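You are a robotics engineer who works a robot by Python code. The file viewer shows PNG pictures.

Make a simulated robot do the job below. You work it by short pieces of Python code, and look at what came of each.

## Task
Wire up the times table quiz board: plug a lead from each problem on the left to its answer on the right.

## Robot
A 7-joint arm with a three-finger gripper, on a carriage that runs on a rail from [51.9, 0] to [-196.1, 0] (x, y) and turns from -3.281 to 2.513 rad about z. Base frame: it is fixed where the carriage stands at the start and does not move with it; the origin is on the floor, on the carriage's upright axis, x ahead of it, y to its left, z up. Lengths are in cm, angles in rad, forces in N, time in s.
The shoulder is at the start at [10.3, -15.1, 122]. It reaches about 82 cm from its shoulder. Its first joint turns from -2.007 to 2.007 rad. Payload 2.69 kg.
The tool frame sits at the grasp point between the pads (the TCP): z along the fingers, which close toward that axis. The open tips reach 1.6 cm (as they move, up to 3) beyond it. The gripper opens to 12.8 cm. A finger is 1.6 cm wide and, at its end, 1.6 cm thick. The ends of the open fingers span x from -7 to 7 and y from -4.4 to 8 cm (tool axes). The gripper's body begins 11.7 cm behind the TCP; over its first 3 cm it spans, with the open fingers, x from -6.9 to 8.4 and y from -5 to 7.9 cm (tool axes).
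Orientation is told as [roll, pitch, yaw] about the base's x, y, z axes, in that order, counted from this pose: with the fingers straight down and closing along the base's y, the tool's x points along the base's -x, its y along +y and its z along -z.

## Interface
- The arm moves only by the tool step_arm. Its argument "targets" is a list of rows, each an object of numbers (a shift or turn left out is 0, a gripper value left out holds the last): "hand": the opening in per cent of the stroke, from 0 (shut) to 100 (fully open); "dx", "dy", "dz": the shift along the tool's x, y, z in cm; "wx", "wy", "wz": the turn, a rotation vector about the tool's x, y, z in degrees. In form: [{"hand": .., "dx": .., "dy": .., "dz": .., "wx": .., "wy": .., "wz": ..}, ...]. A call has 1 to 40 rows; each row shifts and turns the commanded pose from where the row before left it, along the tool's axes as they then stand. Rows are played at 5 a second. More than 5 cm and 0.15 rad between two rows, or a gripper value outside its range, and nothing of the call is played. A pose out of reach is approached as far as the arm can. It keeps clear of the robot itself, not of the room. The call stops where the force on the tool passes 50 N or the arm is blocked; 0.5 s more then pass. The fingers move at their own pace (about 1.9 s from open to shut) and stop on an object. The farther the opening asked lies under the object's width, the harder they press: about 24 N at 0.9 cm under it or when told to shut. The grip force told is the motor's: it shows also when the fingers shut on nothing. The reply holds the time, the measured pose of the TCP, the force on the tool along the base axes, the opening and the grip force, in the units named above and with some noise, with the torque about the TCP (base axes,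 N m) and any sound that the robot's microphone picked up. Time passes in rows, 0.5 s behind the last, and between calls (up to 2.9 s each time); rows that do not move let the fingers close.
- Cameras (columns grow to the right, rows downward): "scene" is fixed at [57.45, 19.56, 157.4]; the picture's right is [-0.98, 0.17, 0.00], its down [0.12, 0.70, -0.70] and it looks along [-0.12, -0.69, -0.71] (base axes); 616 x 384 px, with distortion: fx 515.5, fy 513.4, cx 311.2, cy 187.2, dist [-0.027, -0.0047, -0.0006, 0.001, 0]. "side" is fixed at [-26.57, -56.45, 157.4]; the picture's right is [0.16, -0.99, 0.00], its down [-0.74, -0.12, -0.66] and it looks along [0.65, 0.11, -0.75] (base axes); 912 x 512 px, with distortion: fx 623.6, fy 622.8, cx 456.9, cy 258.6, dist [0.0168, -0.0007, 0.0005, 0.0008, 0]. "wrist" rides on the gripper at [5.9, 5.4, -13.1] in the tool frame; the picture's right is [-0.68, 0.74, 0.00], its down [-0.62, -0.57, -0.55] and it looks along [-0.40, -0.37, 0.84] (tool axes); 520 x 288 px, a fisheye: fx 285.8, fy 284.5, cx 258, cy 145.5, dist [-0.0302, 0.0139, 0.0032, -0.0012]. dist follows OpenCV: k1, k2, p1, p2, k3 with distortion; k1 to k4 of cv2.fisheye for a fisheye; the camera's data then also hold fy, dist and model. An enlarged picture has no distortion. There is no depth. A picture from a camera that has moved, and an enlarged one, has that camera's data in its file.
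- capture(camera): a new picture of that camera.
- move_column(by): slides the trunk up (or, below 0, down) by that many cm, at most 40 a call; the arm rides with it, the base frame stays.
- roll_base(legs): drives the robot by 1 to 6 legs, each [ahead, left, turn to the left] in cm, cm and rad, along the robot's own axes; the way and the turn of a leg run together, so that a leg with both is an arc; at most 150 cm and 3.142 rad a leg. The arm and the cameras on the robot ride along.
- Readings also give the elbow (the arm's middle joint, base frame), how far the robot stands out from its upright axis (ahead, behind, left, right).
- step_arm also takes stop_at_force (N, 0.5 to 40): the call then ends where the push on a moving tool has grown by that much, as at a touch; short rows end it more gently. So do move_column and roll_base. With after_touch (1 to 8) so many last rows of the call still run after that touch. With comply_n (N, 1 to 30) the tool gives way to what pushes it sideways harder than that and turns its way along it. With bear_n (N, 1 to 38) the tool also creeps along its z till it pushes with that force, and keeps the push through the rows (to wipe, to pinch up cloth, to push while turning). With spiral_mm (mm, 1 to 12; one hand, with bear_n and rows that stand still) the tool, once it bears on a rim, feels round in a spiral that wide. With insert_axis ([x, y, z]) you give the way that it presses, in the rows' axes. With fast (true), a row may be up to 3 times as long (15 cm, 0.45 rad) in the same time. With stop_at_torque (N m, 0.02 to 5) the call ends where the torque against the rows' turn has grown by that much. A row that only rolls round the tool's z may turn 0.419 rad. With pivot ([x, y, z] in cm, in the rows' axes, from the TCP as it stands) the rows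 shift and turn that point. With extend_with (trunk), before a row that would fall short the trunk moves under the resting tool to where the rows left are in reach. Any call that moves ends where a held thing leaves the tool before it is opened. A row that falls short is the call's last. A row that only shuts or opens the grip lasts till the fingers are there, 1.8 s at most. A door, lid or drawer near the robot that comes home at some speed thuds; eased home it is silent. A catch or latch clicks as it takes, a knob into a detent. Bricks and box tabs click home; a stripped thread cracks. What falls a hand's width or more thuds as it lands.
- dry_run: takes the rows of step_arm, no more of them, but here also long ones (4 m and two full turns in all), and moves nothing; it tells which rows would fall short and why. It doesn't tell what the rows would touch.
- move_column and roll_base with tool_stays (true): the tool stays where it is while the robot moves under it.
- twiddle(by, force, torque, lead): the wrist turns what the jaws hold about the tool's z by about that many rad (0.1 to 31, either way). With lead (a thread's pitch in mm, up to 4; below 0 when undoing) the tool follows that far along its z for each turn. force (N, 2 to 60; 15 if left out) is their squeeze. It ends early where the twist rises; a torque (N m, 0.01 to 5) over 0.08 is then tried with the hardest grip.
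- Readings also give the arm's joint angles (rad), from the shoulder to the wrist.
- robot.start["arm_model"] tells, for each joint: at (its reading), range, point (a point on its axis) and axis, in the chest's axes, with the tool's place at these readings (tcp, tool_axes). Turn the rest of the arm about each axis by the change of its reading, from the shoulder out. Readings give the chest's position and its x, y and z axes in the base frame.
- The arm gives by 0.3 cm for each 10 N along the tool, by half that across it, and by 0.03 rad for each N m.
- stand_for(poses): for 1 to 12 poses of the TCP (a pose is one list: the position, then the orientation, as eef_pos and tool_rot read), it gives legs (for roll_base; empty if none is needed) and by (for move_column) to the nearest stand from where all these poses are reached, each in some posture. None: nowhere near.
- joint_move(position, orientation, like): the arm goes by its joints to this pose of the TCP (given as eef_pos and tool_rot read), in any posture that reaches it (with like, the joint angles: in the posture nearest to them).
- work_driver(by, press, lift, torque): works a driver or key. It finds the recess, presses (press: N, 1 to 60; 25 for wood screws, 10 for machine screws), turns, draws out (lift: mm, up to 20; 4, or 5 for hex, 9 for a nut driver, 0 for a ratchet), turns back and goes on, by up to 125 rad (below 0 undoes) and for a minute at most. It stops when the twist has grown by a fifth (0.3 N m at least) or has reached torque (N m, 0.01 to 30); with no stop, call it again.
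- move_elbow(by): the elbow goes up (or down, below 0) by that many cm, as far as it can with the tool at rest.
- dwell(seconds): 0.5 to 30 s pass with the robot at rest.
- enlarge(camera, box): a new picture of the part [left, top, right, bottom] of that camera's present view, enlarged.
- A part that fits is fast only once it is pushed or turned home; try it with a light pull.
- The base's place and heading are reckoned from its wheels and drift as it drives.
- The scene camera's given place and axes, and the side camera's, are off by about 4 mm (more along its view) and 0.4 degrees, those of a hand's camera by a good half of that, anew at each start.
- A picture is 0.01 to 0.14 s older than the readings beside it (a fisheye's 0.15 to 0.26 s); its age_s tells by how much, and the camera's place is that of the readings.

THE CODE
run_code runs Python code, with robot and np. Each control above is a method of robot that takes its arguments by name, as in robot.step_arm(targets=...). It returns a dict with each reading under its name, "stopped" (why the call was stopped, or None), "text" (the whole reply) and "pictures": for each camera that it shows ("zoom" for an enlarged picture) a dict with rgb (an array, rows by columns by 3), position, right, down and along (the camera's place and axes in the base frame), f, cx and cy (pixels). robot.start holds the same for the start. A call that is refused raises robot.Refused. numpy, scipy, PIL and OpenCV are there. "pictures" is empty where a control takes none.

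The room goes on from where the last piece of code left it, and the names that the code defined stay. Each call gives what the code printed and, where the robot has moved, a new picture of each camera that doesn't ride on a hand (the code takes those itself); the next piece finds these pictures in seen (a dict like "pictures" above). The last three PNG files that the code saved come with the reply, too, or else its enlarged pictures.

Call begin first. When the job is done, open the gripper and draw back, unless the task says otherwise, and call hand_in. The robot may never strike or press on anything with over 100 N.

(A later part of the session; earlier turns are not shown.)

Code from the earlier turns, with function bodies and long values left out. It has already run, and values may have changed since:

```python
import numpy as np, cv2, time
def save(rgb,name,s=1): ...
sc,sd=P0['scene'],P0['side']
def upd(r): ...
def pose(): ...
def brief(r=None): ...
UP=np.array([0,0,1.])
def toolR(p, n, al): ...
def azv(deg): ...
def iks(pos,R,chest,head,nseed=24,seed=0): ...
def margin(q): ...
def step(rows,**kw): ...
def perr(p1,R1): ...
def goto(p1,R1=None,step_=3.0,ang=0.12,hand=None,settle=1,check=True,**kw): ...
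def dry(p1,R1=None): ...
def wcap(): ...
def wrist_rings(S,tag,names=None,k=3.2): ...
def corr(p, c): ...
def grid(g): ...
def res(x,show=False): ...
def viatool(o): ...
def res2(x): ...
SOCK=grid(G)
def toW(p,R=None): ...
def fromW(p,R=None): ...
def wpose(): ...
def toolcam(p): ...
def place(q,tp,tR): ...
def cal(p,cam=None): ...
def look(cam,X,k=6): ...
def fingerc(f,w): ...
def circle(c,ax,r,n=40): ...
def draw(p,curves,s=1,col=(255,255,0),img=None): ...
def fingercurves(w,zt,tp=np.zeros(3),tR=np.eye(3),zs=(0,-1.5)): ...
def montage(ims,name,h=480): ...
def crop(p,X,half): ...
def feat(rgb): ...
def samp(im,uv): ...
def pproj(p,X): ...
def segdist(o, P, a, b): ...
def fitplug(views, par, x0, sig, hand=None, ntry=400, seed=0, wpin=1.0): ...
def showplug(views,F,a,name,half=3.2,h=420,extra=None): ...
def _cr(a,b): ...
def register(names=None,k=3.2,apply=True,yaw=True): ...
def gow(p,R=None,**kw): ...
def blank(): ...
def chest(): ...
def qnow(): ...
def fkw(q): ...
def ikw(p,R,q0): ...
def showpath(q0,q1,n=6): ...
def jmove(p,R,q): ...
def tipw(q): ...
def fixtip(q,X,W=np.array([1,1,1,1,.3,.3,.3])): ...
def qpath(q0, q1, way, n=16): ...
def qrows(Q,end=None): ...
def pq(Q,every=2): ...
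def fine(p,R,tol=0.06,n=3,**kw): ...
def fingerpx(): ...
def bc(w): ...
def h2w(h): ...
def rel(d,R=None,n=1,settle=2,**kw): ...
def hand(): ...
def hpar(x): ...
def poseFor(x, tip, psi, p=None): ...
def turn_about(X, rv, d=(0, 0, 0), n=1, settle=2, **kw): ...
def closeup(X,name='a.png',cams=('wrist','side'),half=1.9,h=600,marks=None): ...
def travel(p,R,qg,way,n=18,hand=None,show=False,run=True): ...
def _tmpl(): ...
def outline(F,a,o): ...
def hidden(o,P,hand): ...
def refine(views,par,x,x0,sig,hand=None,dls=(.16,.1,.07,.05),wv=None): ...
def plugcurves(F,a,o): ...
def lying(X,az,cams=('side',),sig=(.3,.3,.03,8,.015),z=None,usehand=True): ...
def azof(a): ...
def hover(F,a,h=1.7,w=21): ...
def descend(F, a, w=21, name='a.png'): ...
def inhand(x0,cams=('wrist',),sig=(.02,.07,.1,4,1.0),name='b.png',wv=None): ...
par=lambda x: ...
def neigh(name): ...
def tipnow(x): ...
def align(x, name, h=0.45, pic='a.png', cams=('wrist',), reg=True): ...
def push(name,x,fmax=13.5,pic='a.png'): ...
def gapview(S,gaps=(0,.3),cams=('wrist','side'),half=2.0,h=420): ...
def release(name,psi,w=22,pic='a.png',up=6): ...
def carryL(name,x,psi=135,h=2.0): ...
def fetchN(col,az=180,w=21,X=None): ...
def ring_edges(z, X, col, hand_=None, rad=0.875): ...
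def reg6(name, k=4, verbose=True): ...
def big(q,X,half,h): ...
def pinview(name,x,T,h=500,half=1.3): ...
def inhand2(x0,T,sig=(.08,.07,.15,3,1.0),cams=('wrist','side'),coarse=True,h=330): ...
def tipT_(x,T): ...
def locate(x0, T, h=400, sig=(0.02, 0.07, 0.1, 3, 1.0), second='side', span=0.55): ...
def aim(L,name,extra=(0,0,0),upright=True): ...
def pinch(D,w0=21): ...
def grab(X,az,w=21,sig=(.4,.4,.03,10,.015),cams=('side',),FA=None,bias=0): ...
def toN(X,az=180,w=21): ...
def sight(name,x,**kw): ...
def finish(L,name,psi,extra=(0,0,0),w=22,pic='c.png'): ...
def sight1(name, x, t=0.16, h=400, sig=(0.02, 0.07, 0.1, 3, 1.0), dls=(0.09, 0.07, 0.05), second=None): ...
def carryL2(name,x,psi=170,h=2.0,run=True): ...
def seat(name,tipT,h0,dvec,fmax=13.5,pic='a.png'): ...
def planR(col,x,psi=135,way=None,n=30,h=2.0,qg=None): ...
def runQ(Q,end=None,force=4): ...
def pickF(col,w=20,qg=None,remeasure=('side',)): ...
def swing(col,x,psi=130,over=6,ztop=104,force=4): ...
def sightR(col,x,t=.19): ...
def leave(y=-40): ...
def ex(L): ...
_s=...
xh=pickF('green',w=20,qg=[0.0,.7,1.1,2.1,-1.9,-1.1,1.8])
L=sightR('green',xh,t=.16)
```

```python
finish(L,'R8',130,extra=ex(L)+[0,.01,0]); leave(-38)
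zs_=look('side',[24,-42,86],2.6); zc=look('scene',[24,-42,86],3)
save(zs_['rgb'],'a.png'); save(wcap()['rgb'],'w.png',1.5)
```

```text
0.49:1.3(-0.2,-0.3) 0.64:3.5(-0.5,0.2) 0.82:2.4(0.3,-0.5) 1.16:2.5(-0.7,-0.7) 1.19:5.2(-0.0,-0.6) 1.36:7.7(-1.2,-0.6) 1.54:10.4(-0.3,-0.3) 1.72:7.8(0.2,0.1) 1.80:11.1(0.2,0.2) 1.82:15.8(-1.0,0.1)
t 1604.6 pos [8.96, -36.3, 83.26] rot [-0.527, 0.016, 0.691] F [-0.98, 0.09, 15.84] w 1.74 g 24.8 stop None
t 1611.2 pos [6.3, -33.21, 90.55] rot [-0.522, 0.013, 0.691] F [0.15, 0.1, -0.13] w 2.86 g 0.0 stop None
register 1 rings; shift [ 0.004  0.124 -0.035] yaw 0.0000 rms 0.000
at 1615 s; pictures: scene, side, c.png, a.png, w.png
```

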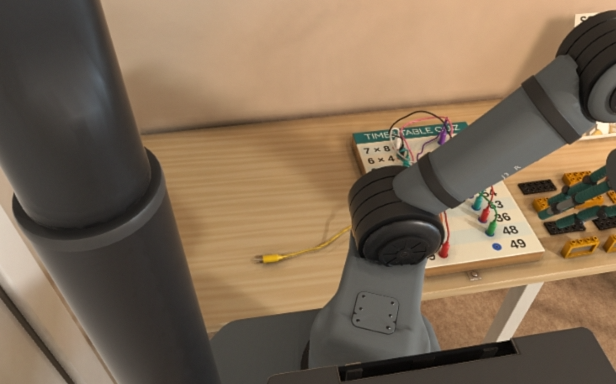

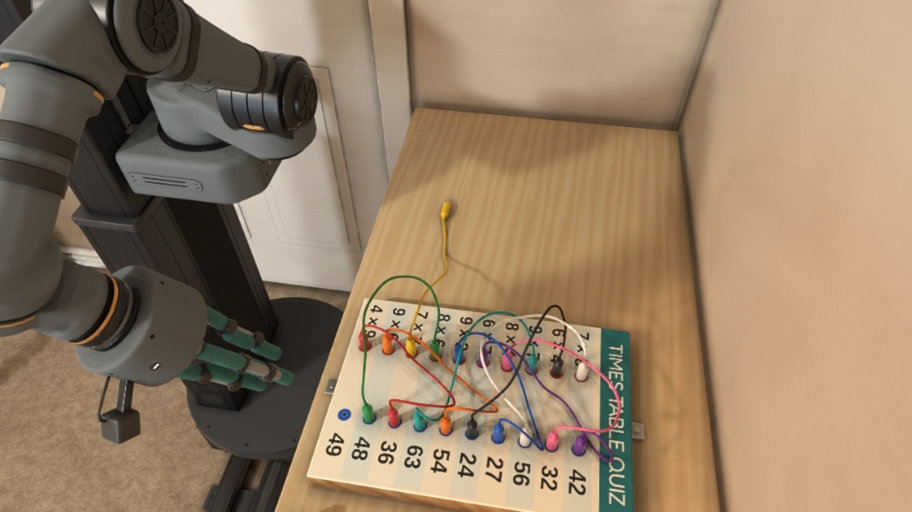

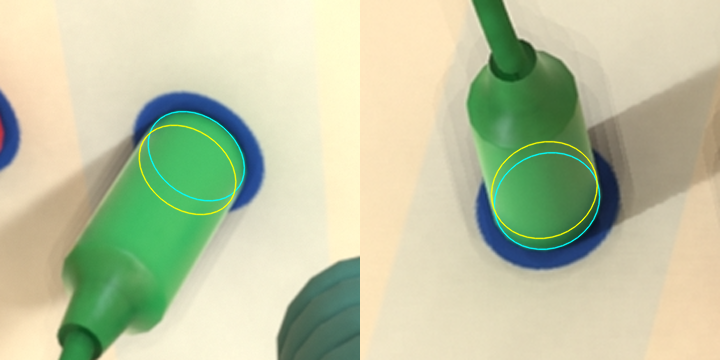

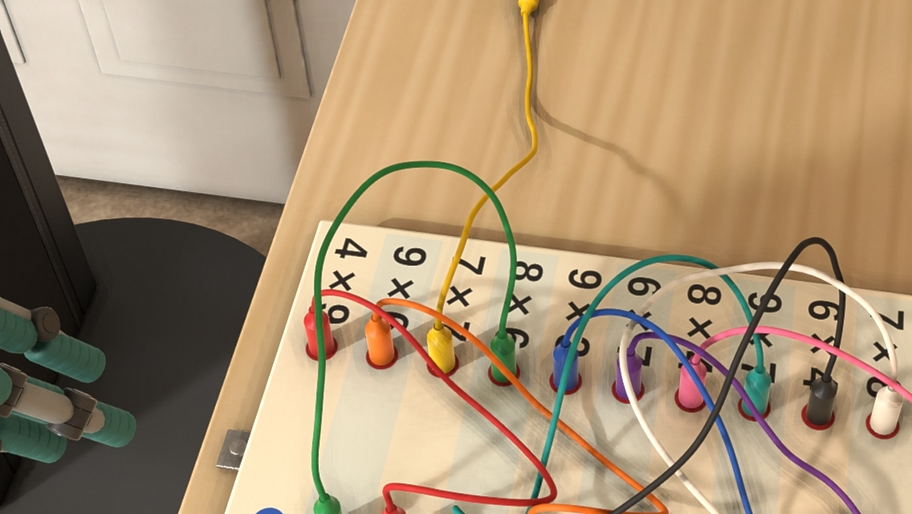

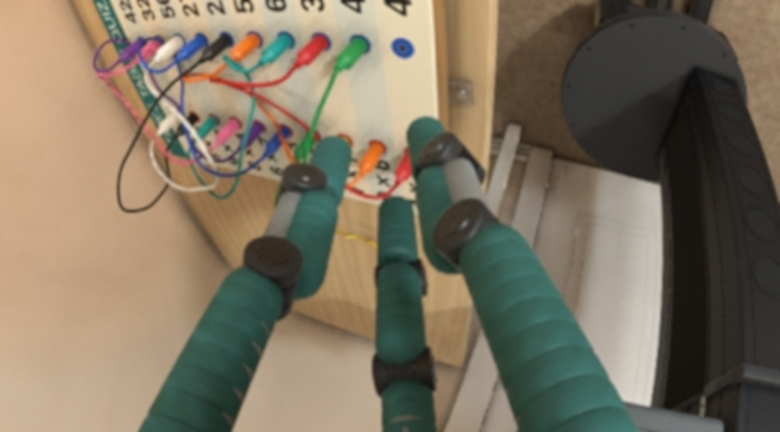

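```python
xh=pickF('yellow',w=21,qg=[0.0,.8,1.1,2.2,-2.0,-1.05,1.7]); print(qnow())
save(look('side',[24,-42,86],2.6)['rgb'],'a.png')
```

```text
lying ('side',) [ 55.52  -40.646  76.775] az -0.9 pitch 0.003 score 0.43 n 63 rms 0.005
moved [-0.024  0.004 -0.01 ]
lying ('wrist',) [ 55.4   -40.741  76.77 ] az -1.9 pitch 0.000 score 0.62 n 46 rms 0.005
corr [-0.129 -0.301  0.   ] height 1.84
touch: finger centre over table 0.74 [0.08, -0.32, 0.68]
lying ('wrist',) [ 55.264 -40.76   76.603] az -2.1 pitch 0.000 score 0.60 n 53 rms 0.006
off: along -0.05 across -0.05
t 1638.8 pos [51.28, -40.82, 80.8] rot [1.083, 0.0, -1.588] F [-0.03, 0.26, 0.37] w 1.63 g 23.6 stop None
lifted [-0.001 -0.286  2.218 29.524 -0.692] n 31 rms 0.009
[-0.093  0.911  1.138  2.152 -2.004 -1.148  1.759]
at 1639 s; pictures: scene, side, b.png, a.png
```

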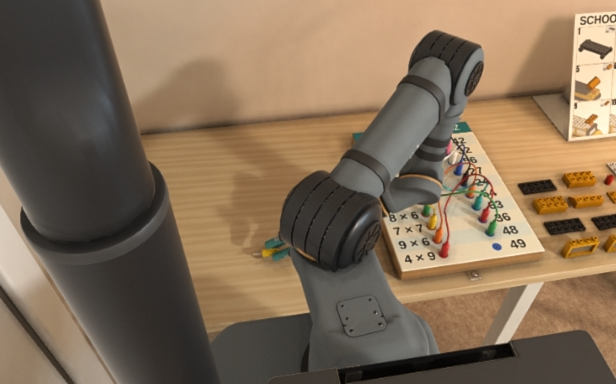

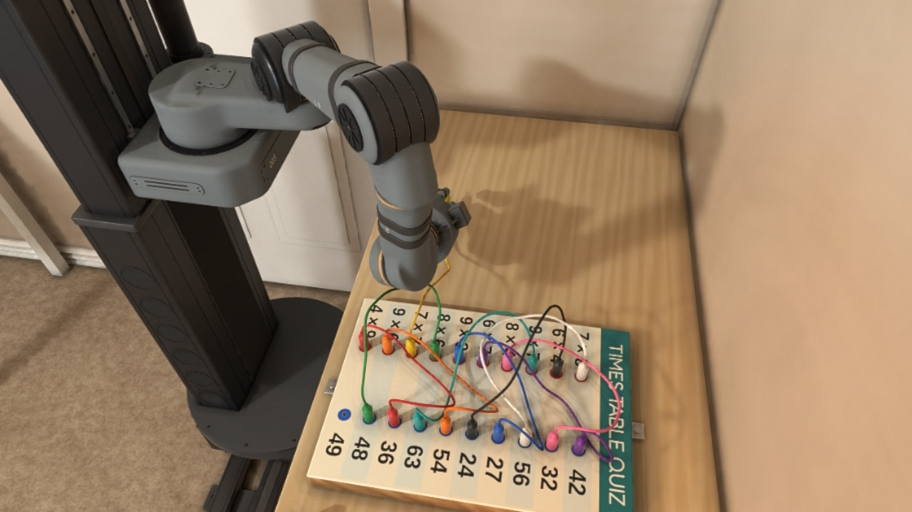

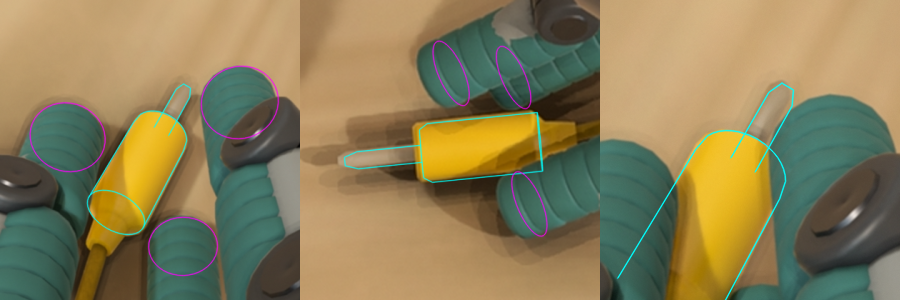

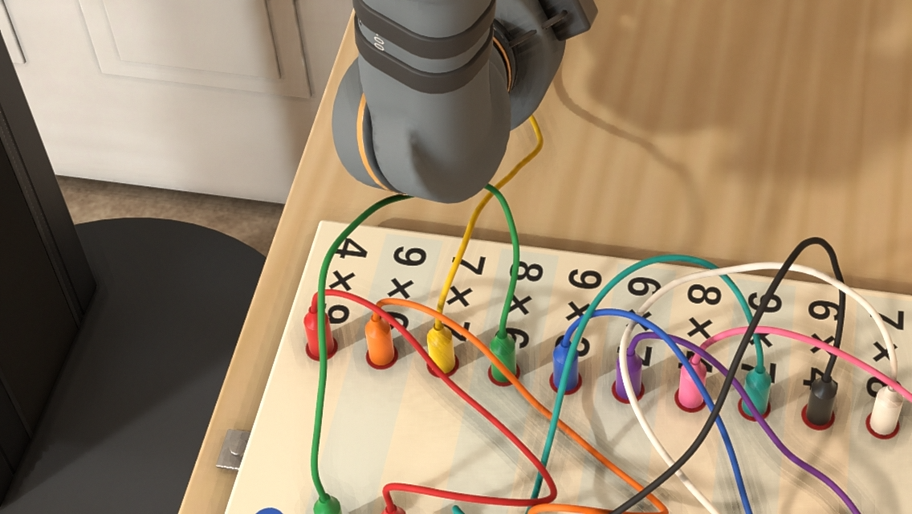

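```python
QR_=np.array([.3,1.2,.8,1.6,-2.3,-1.25,-.6])
swing('yellow',xh,over=1,ztop=103,force=3); L=sightR('yellow',xh,t=.16)
```

```text
span [31. 28. 26. 24. 23. 22. 22. 22. 23. 21.] 21
[ 0.26   1.278  0.789  1.621 -2.327 -1.299 -0.588]
reg6 [('R9', 72)] [ 0.092 -0.085  0.037] [-0.04 -0.37  0.  ] dr 0.029 rms 0.006
in hand [-0.002 -0.298  2.201 29.989 -0.417] n 32 rms 0.009 tip in tool [-0.076  0.896  6.213] | tip-socket [-0.025 -0.031  1.958] axis [-0.006  0.008 -1.   ]
at 1673 s; pictures: scene, side, a.png
```

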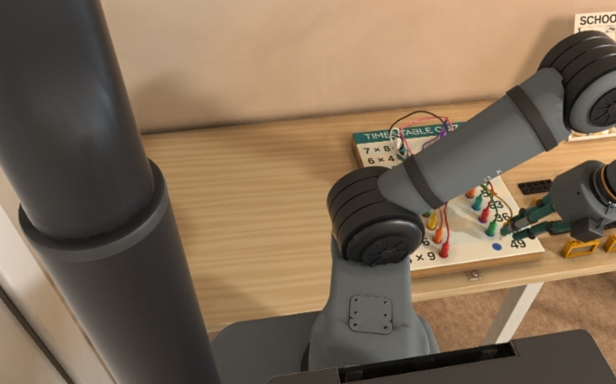

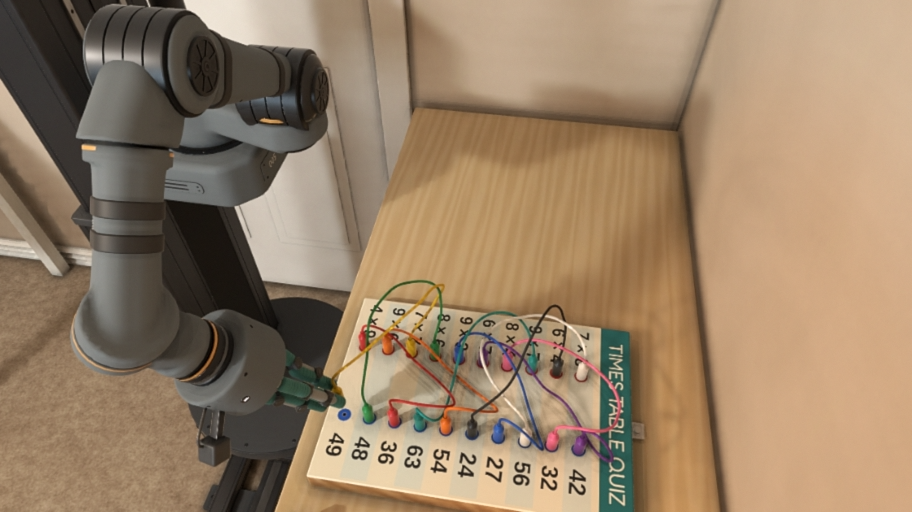

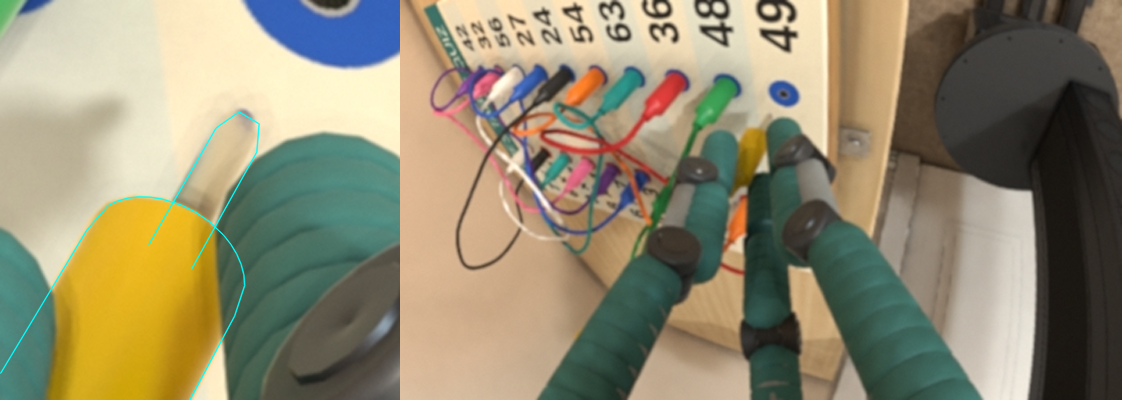

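```python
finish(L,'R9',130,extra=ex(L)+[0,.01,0]); leave(-38); upd(robot.dwell(seconds=3)); brief()
def inspect(cam,names,name,h=250):
    ims=[]
    for m in names:
        S=SOCK[m]; q=big(look(cam,S+[0,0,1.5],6),S+[0,0,1.5],2.1,h); im=q['rgb'].copy()
        im=draw(q,[circle(S+[0,0,.08],UP,.67),circle(S+[0,0,3.8],UP,.3)],1,(0,255,255),im); cv2.putText(im,m,(4,18),0,.6,(0,0,0),2); ims.append(im)
    save(np.concatenate([np.concatenate(ims[:5],1),np.concatenate(ims[5:],1)],0),name)
inspect('side',['L%d'%i for i in range(10)],'a.png',300); inspect('side',['R%d'%i for i in range(10)],'b.png',300)
```

```text
0.51:1.3(0.3,0.5) 0.69:3.6(0.4,1.9) 0.94:2.3(0.5,2.2) 1.16:2.5(0.5,2.2) 1.28:4.9(0.8,2.4) 1.44:7.9(0.6,2.5) 1.56:9.7(0.7,1.9) 1.79:8.1(1.3,2.1) 1.84:8.6(0.5,2.0) 1.86:15.6(1.2,1.1)
t 1694.6 pos [9.0, -32.77, 83.29] rot [-0.519, 0.014, 0.693] F [1.24, 1.05, 15.6] w 1.63 g 24.3 stop None
t 1701.5 pos [6.2, -29.64, 90.55] rot [-0.513, 0.011, 0.692] F [0.18, 0.2, -0.29] w 2.81 g 0.1 stop None
no rings
t 1708.2 pos [6.3, -24.67, 96.45] rot [-0.513, 0.011, 0.692] F [-0.07, 0.06, 0.03] w 2.81 g 0.1 stop None
at 1708 s; pictures: scene, side, c.png, a.png, b.png
```

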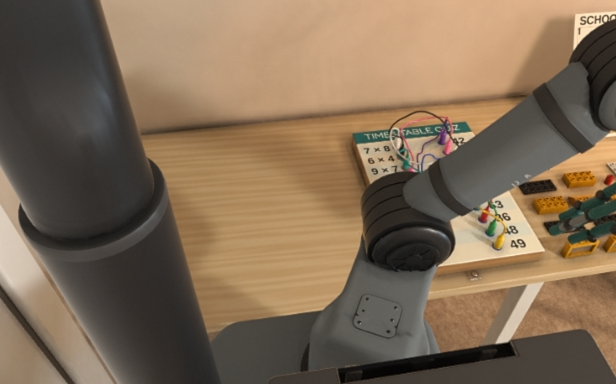

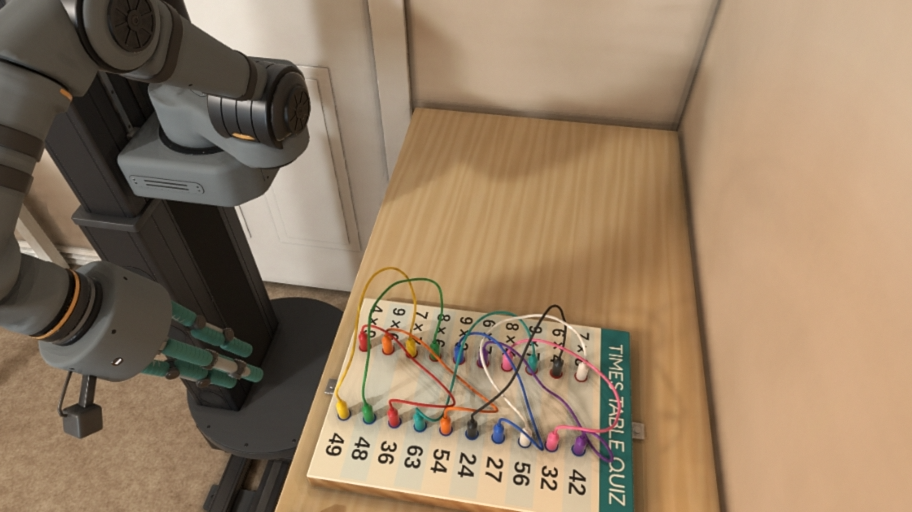

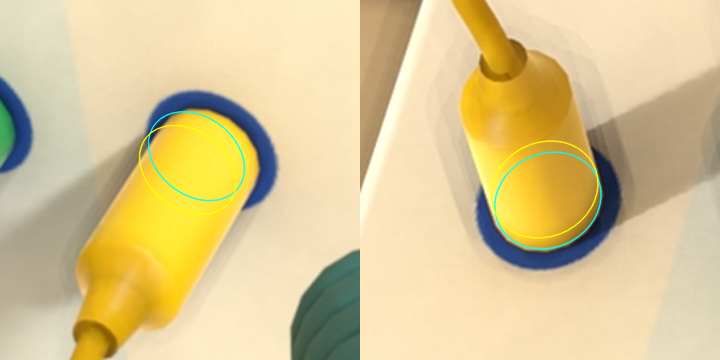

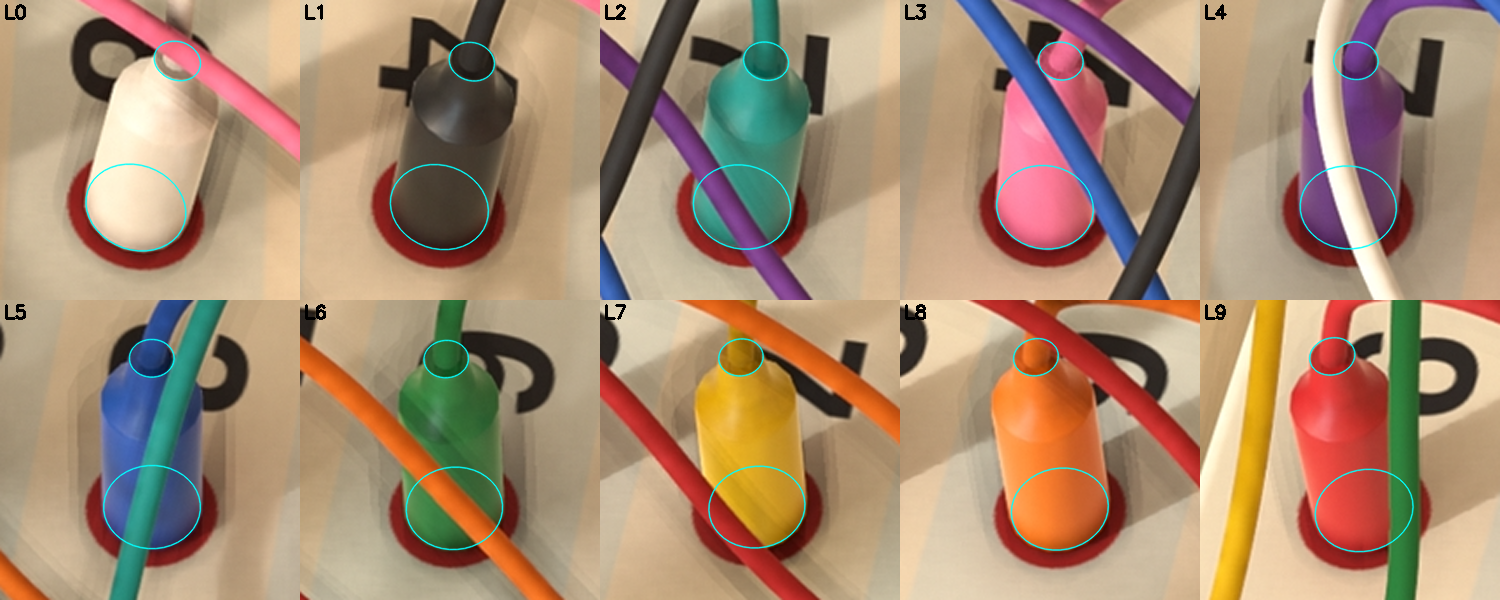

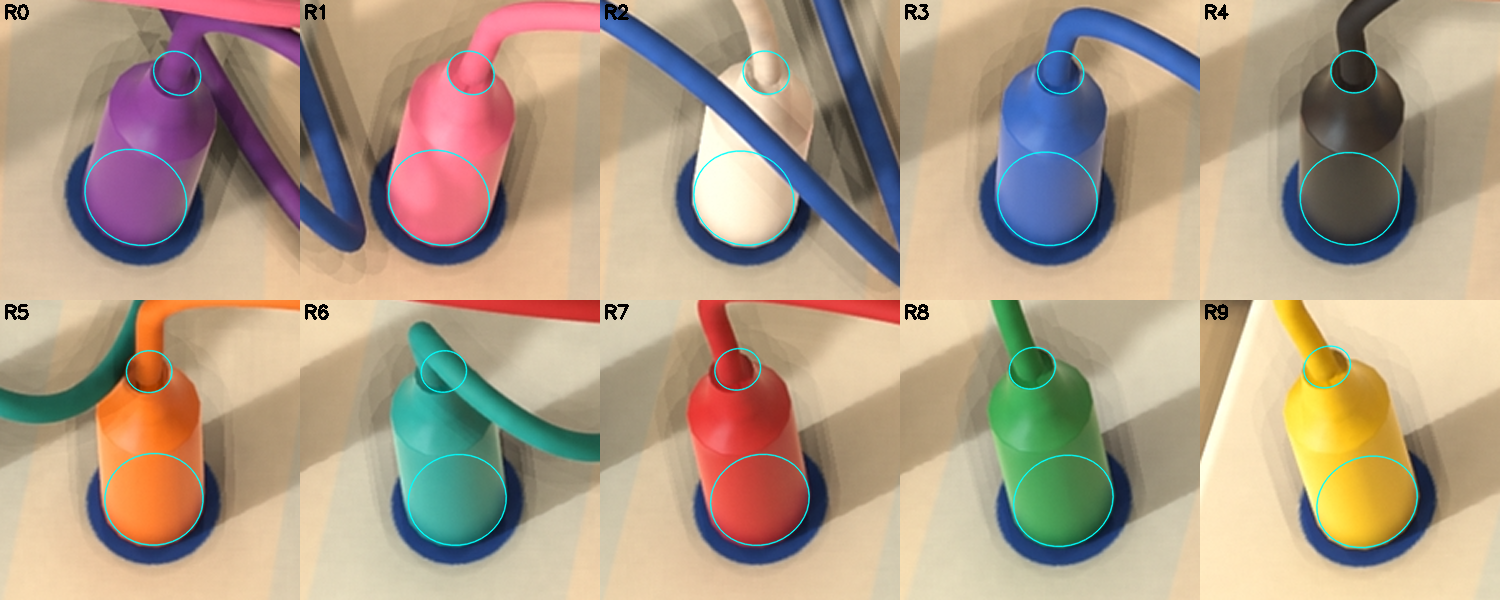

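```python
rel([0,0,8],n=4); upd(robot.move_column(by=12)); step([{'hand':100},{},{}]); upd(robot.dwell(seconds=2)); brief()
save(look('side',[16,-50,82],2.3)['rgb'],'a.png')
now=robot.capture(camera='scene')['pictures']['scene']['rgb']
montage([sc['rgb'][0:300,480:616],now[0:300,480:616]],'b.png',500)
```

```text
t 1715.5 pos [6.28, -24.62, 116.48] rot [-0.513, 0.011, 0.692] F [0.01, -0.16, 0.17] w 12.76 g 0.1 stop None
at 1716 s; pictures: scene, side, a.png, b.png
```

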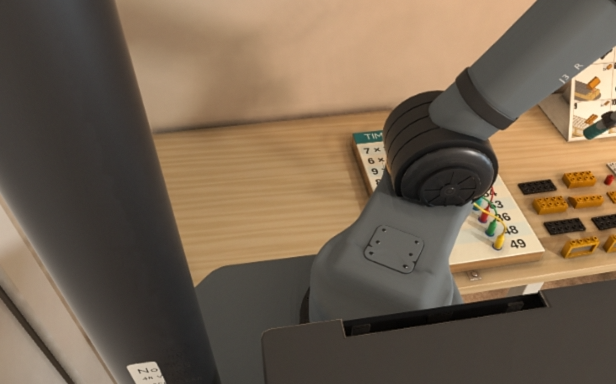

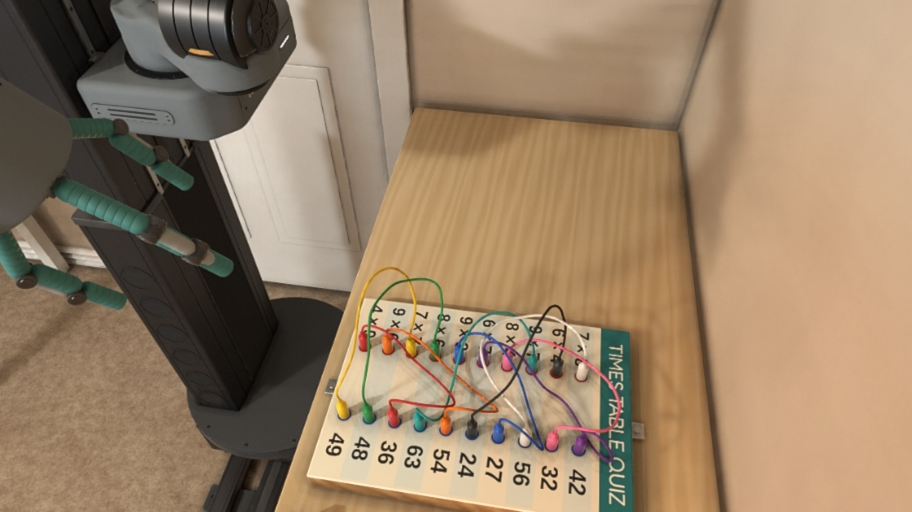

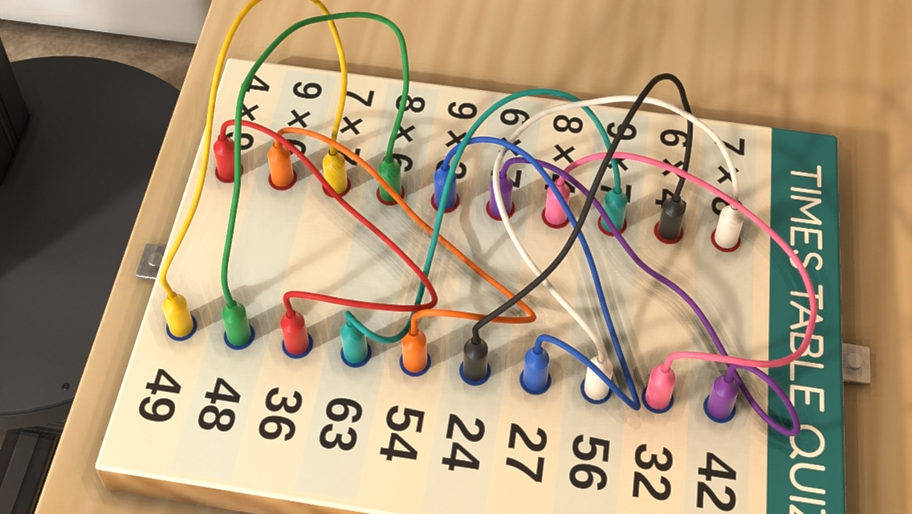

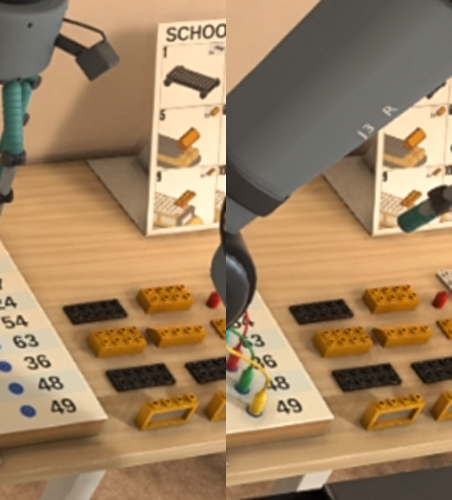

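Request:
hand_in()

```text
Handed in.
```

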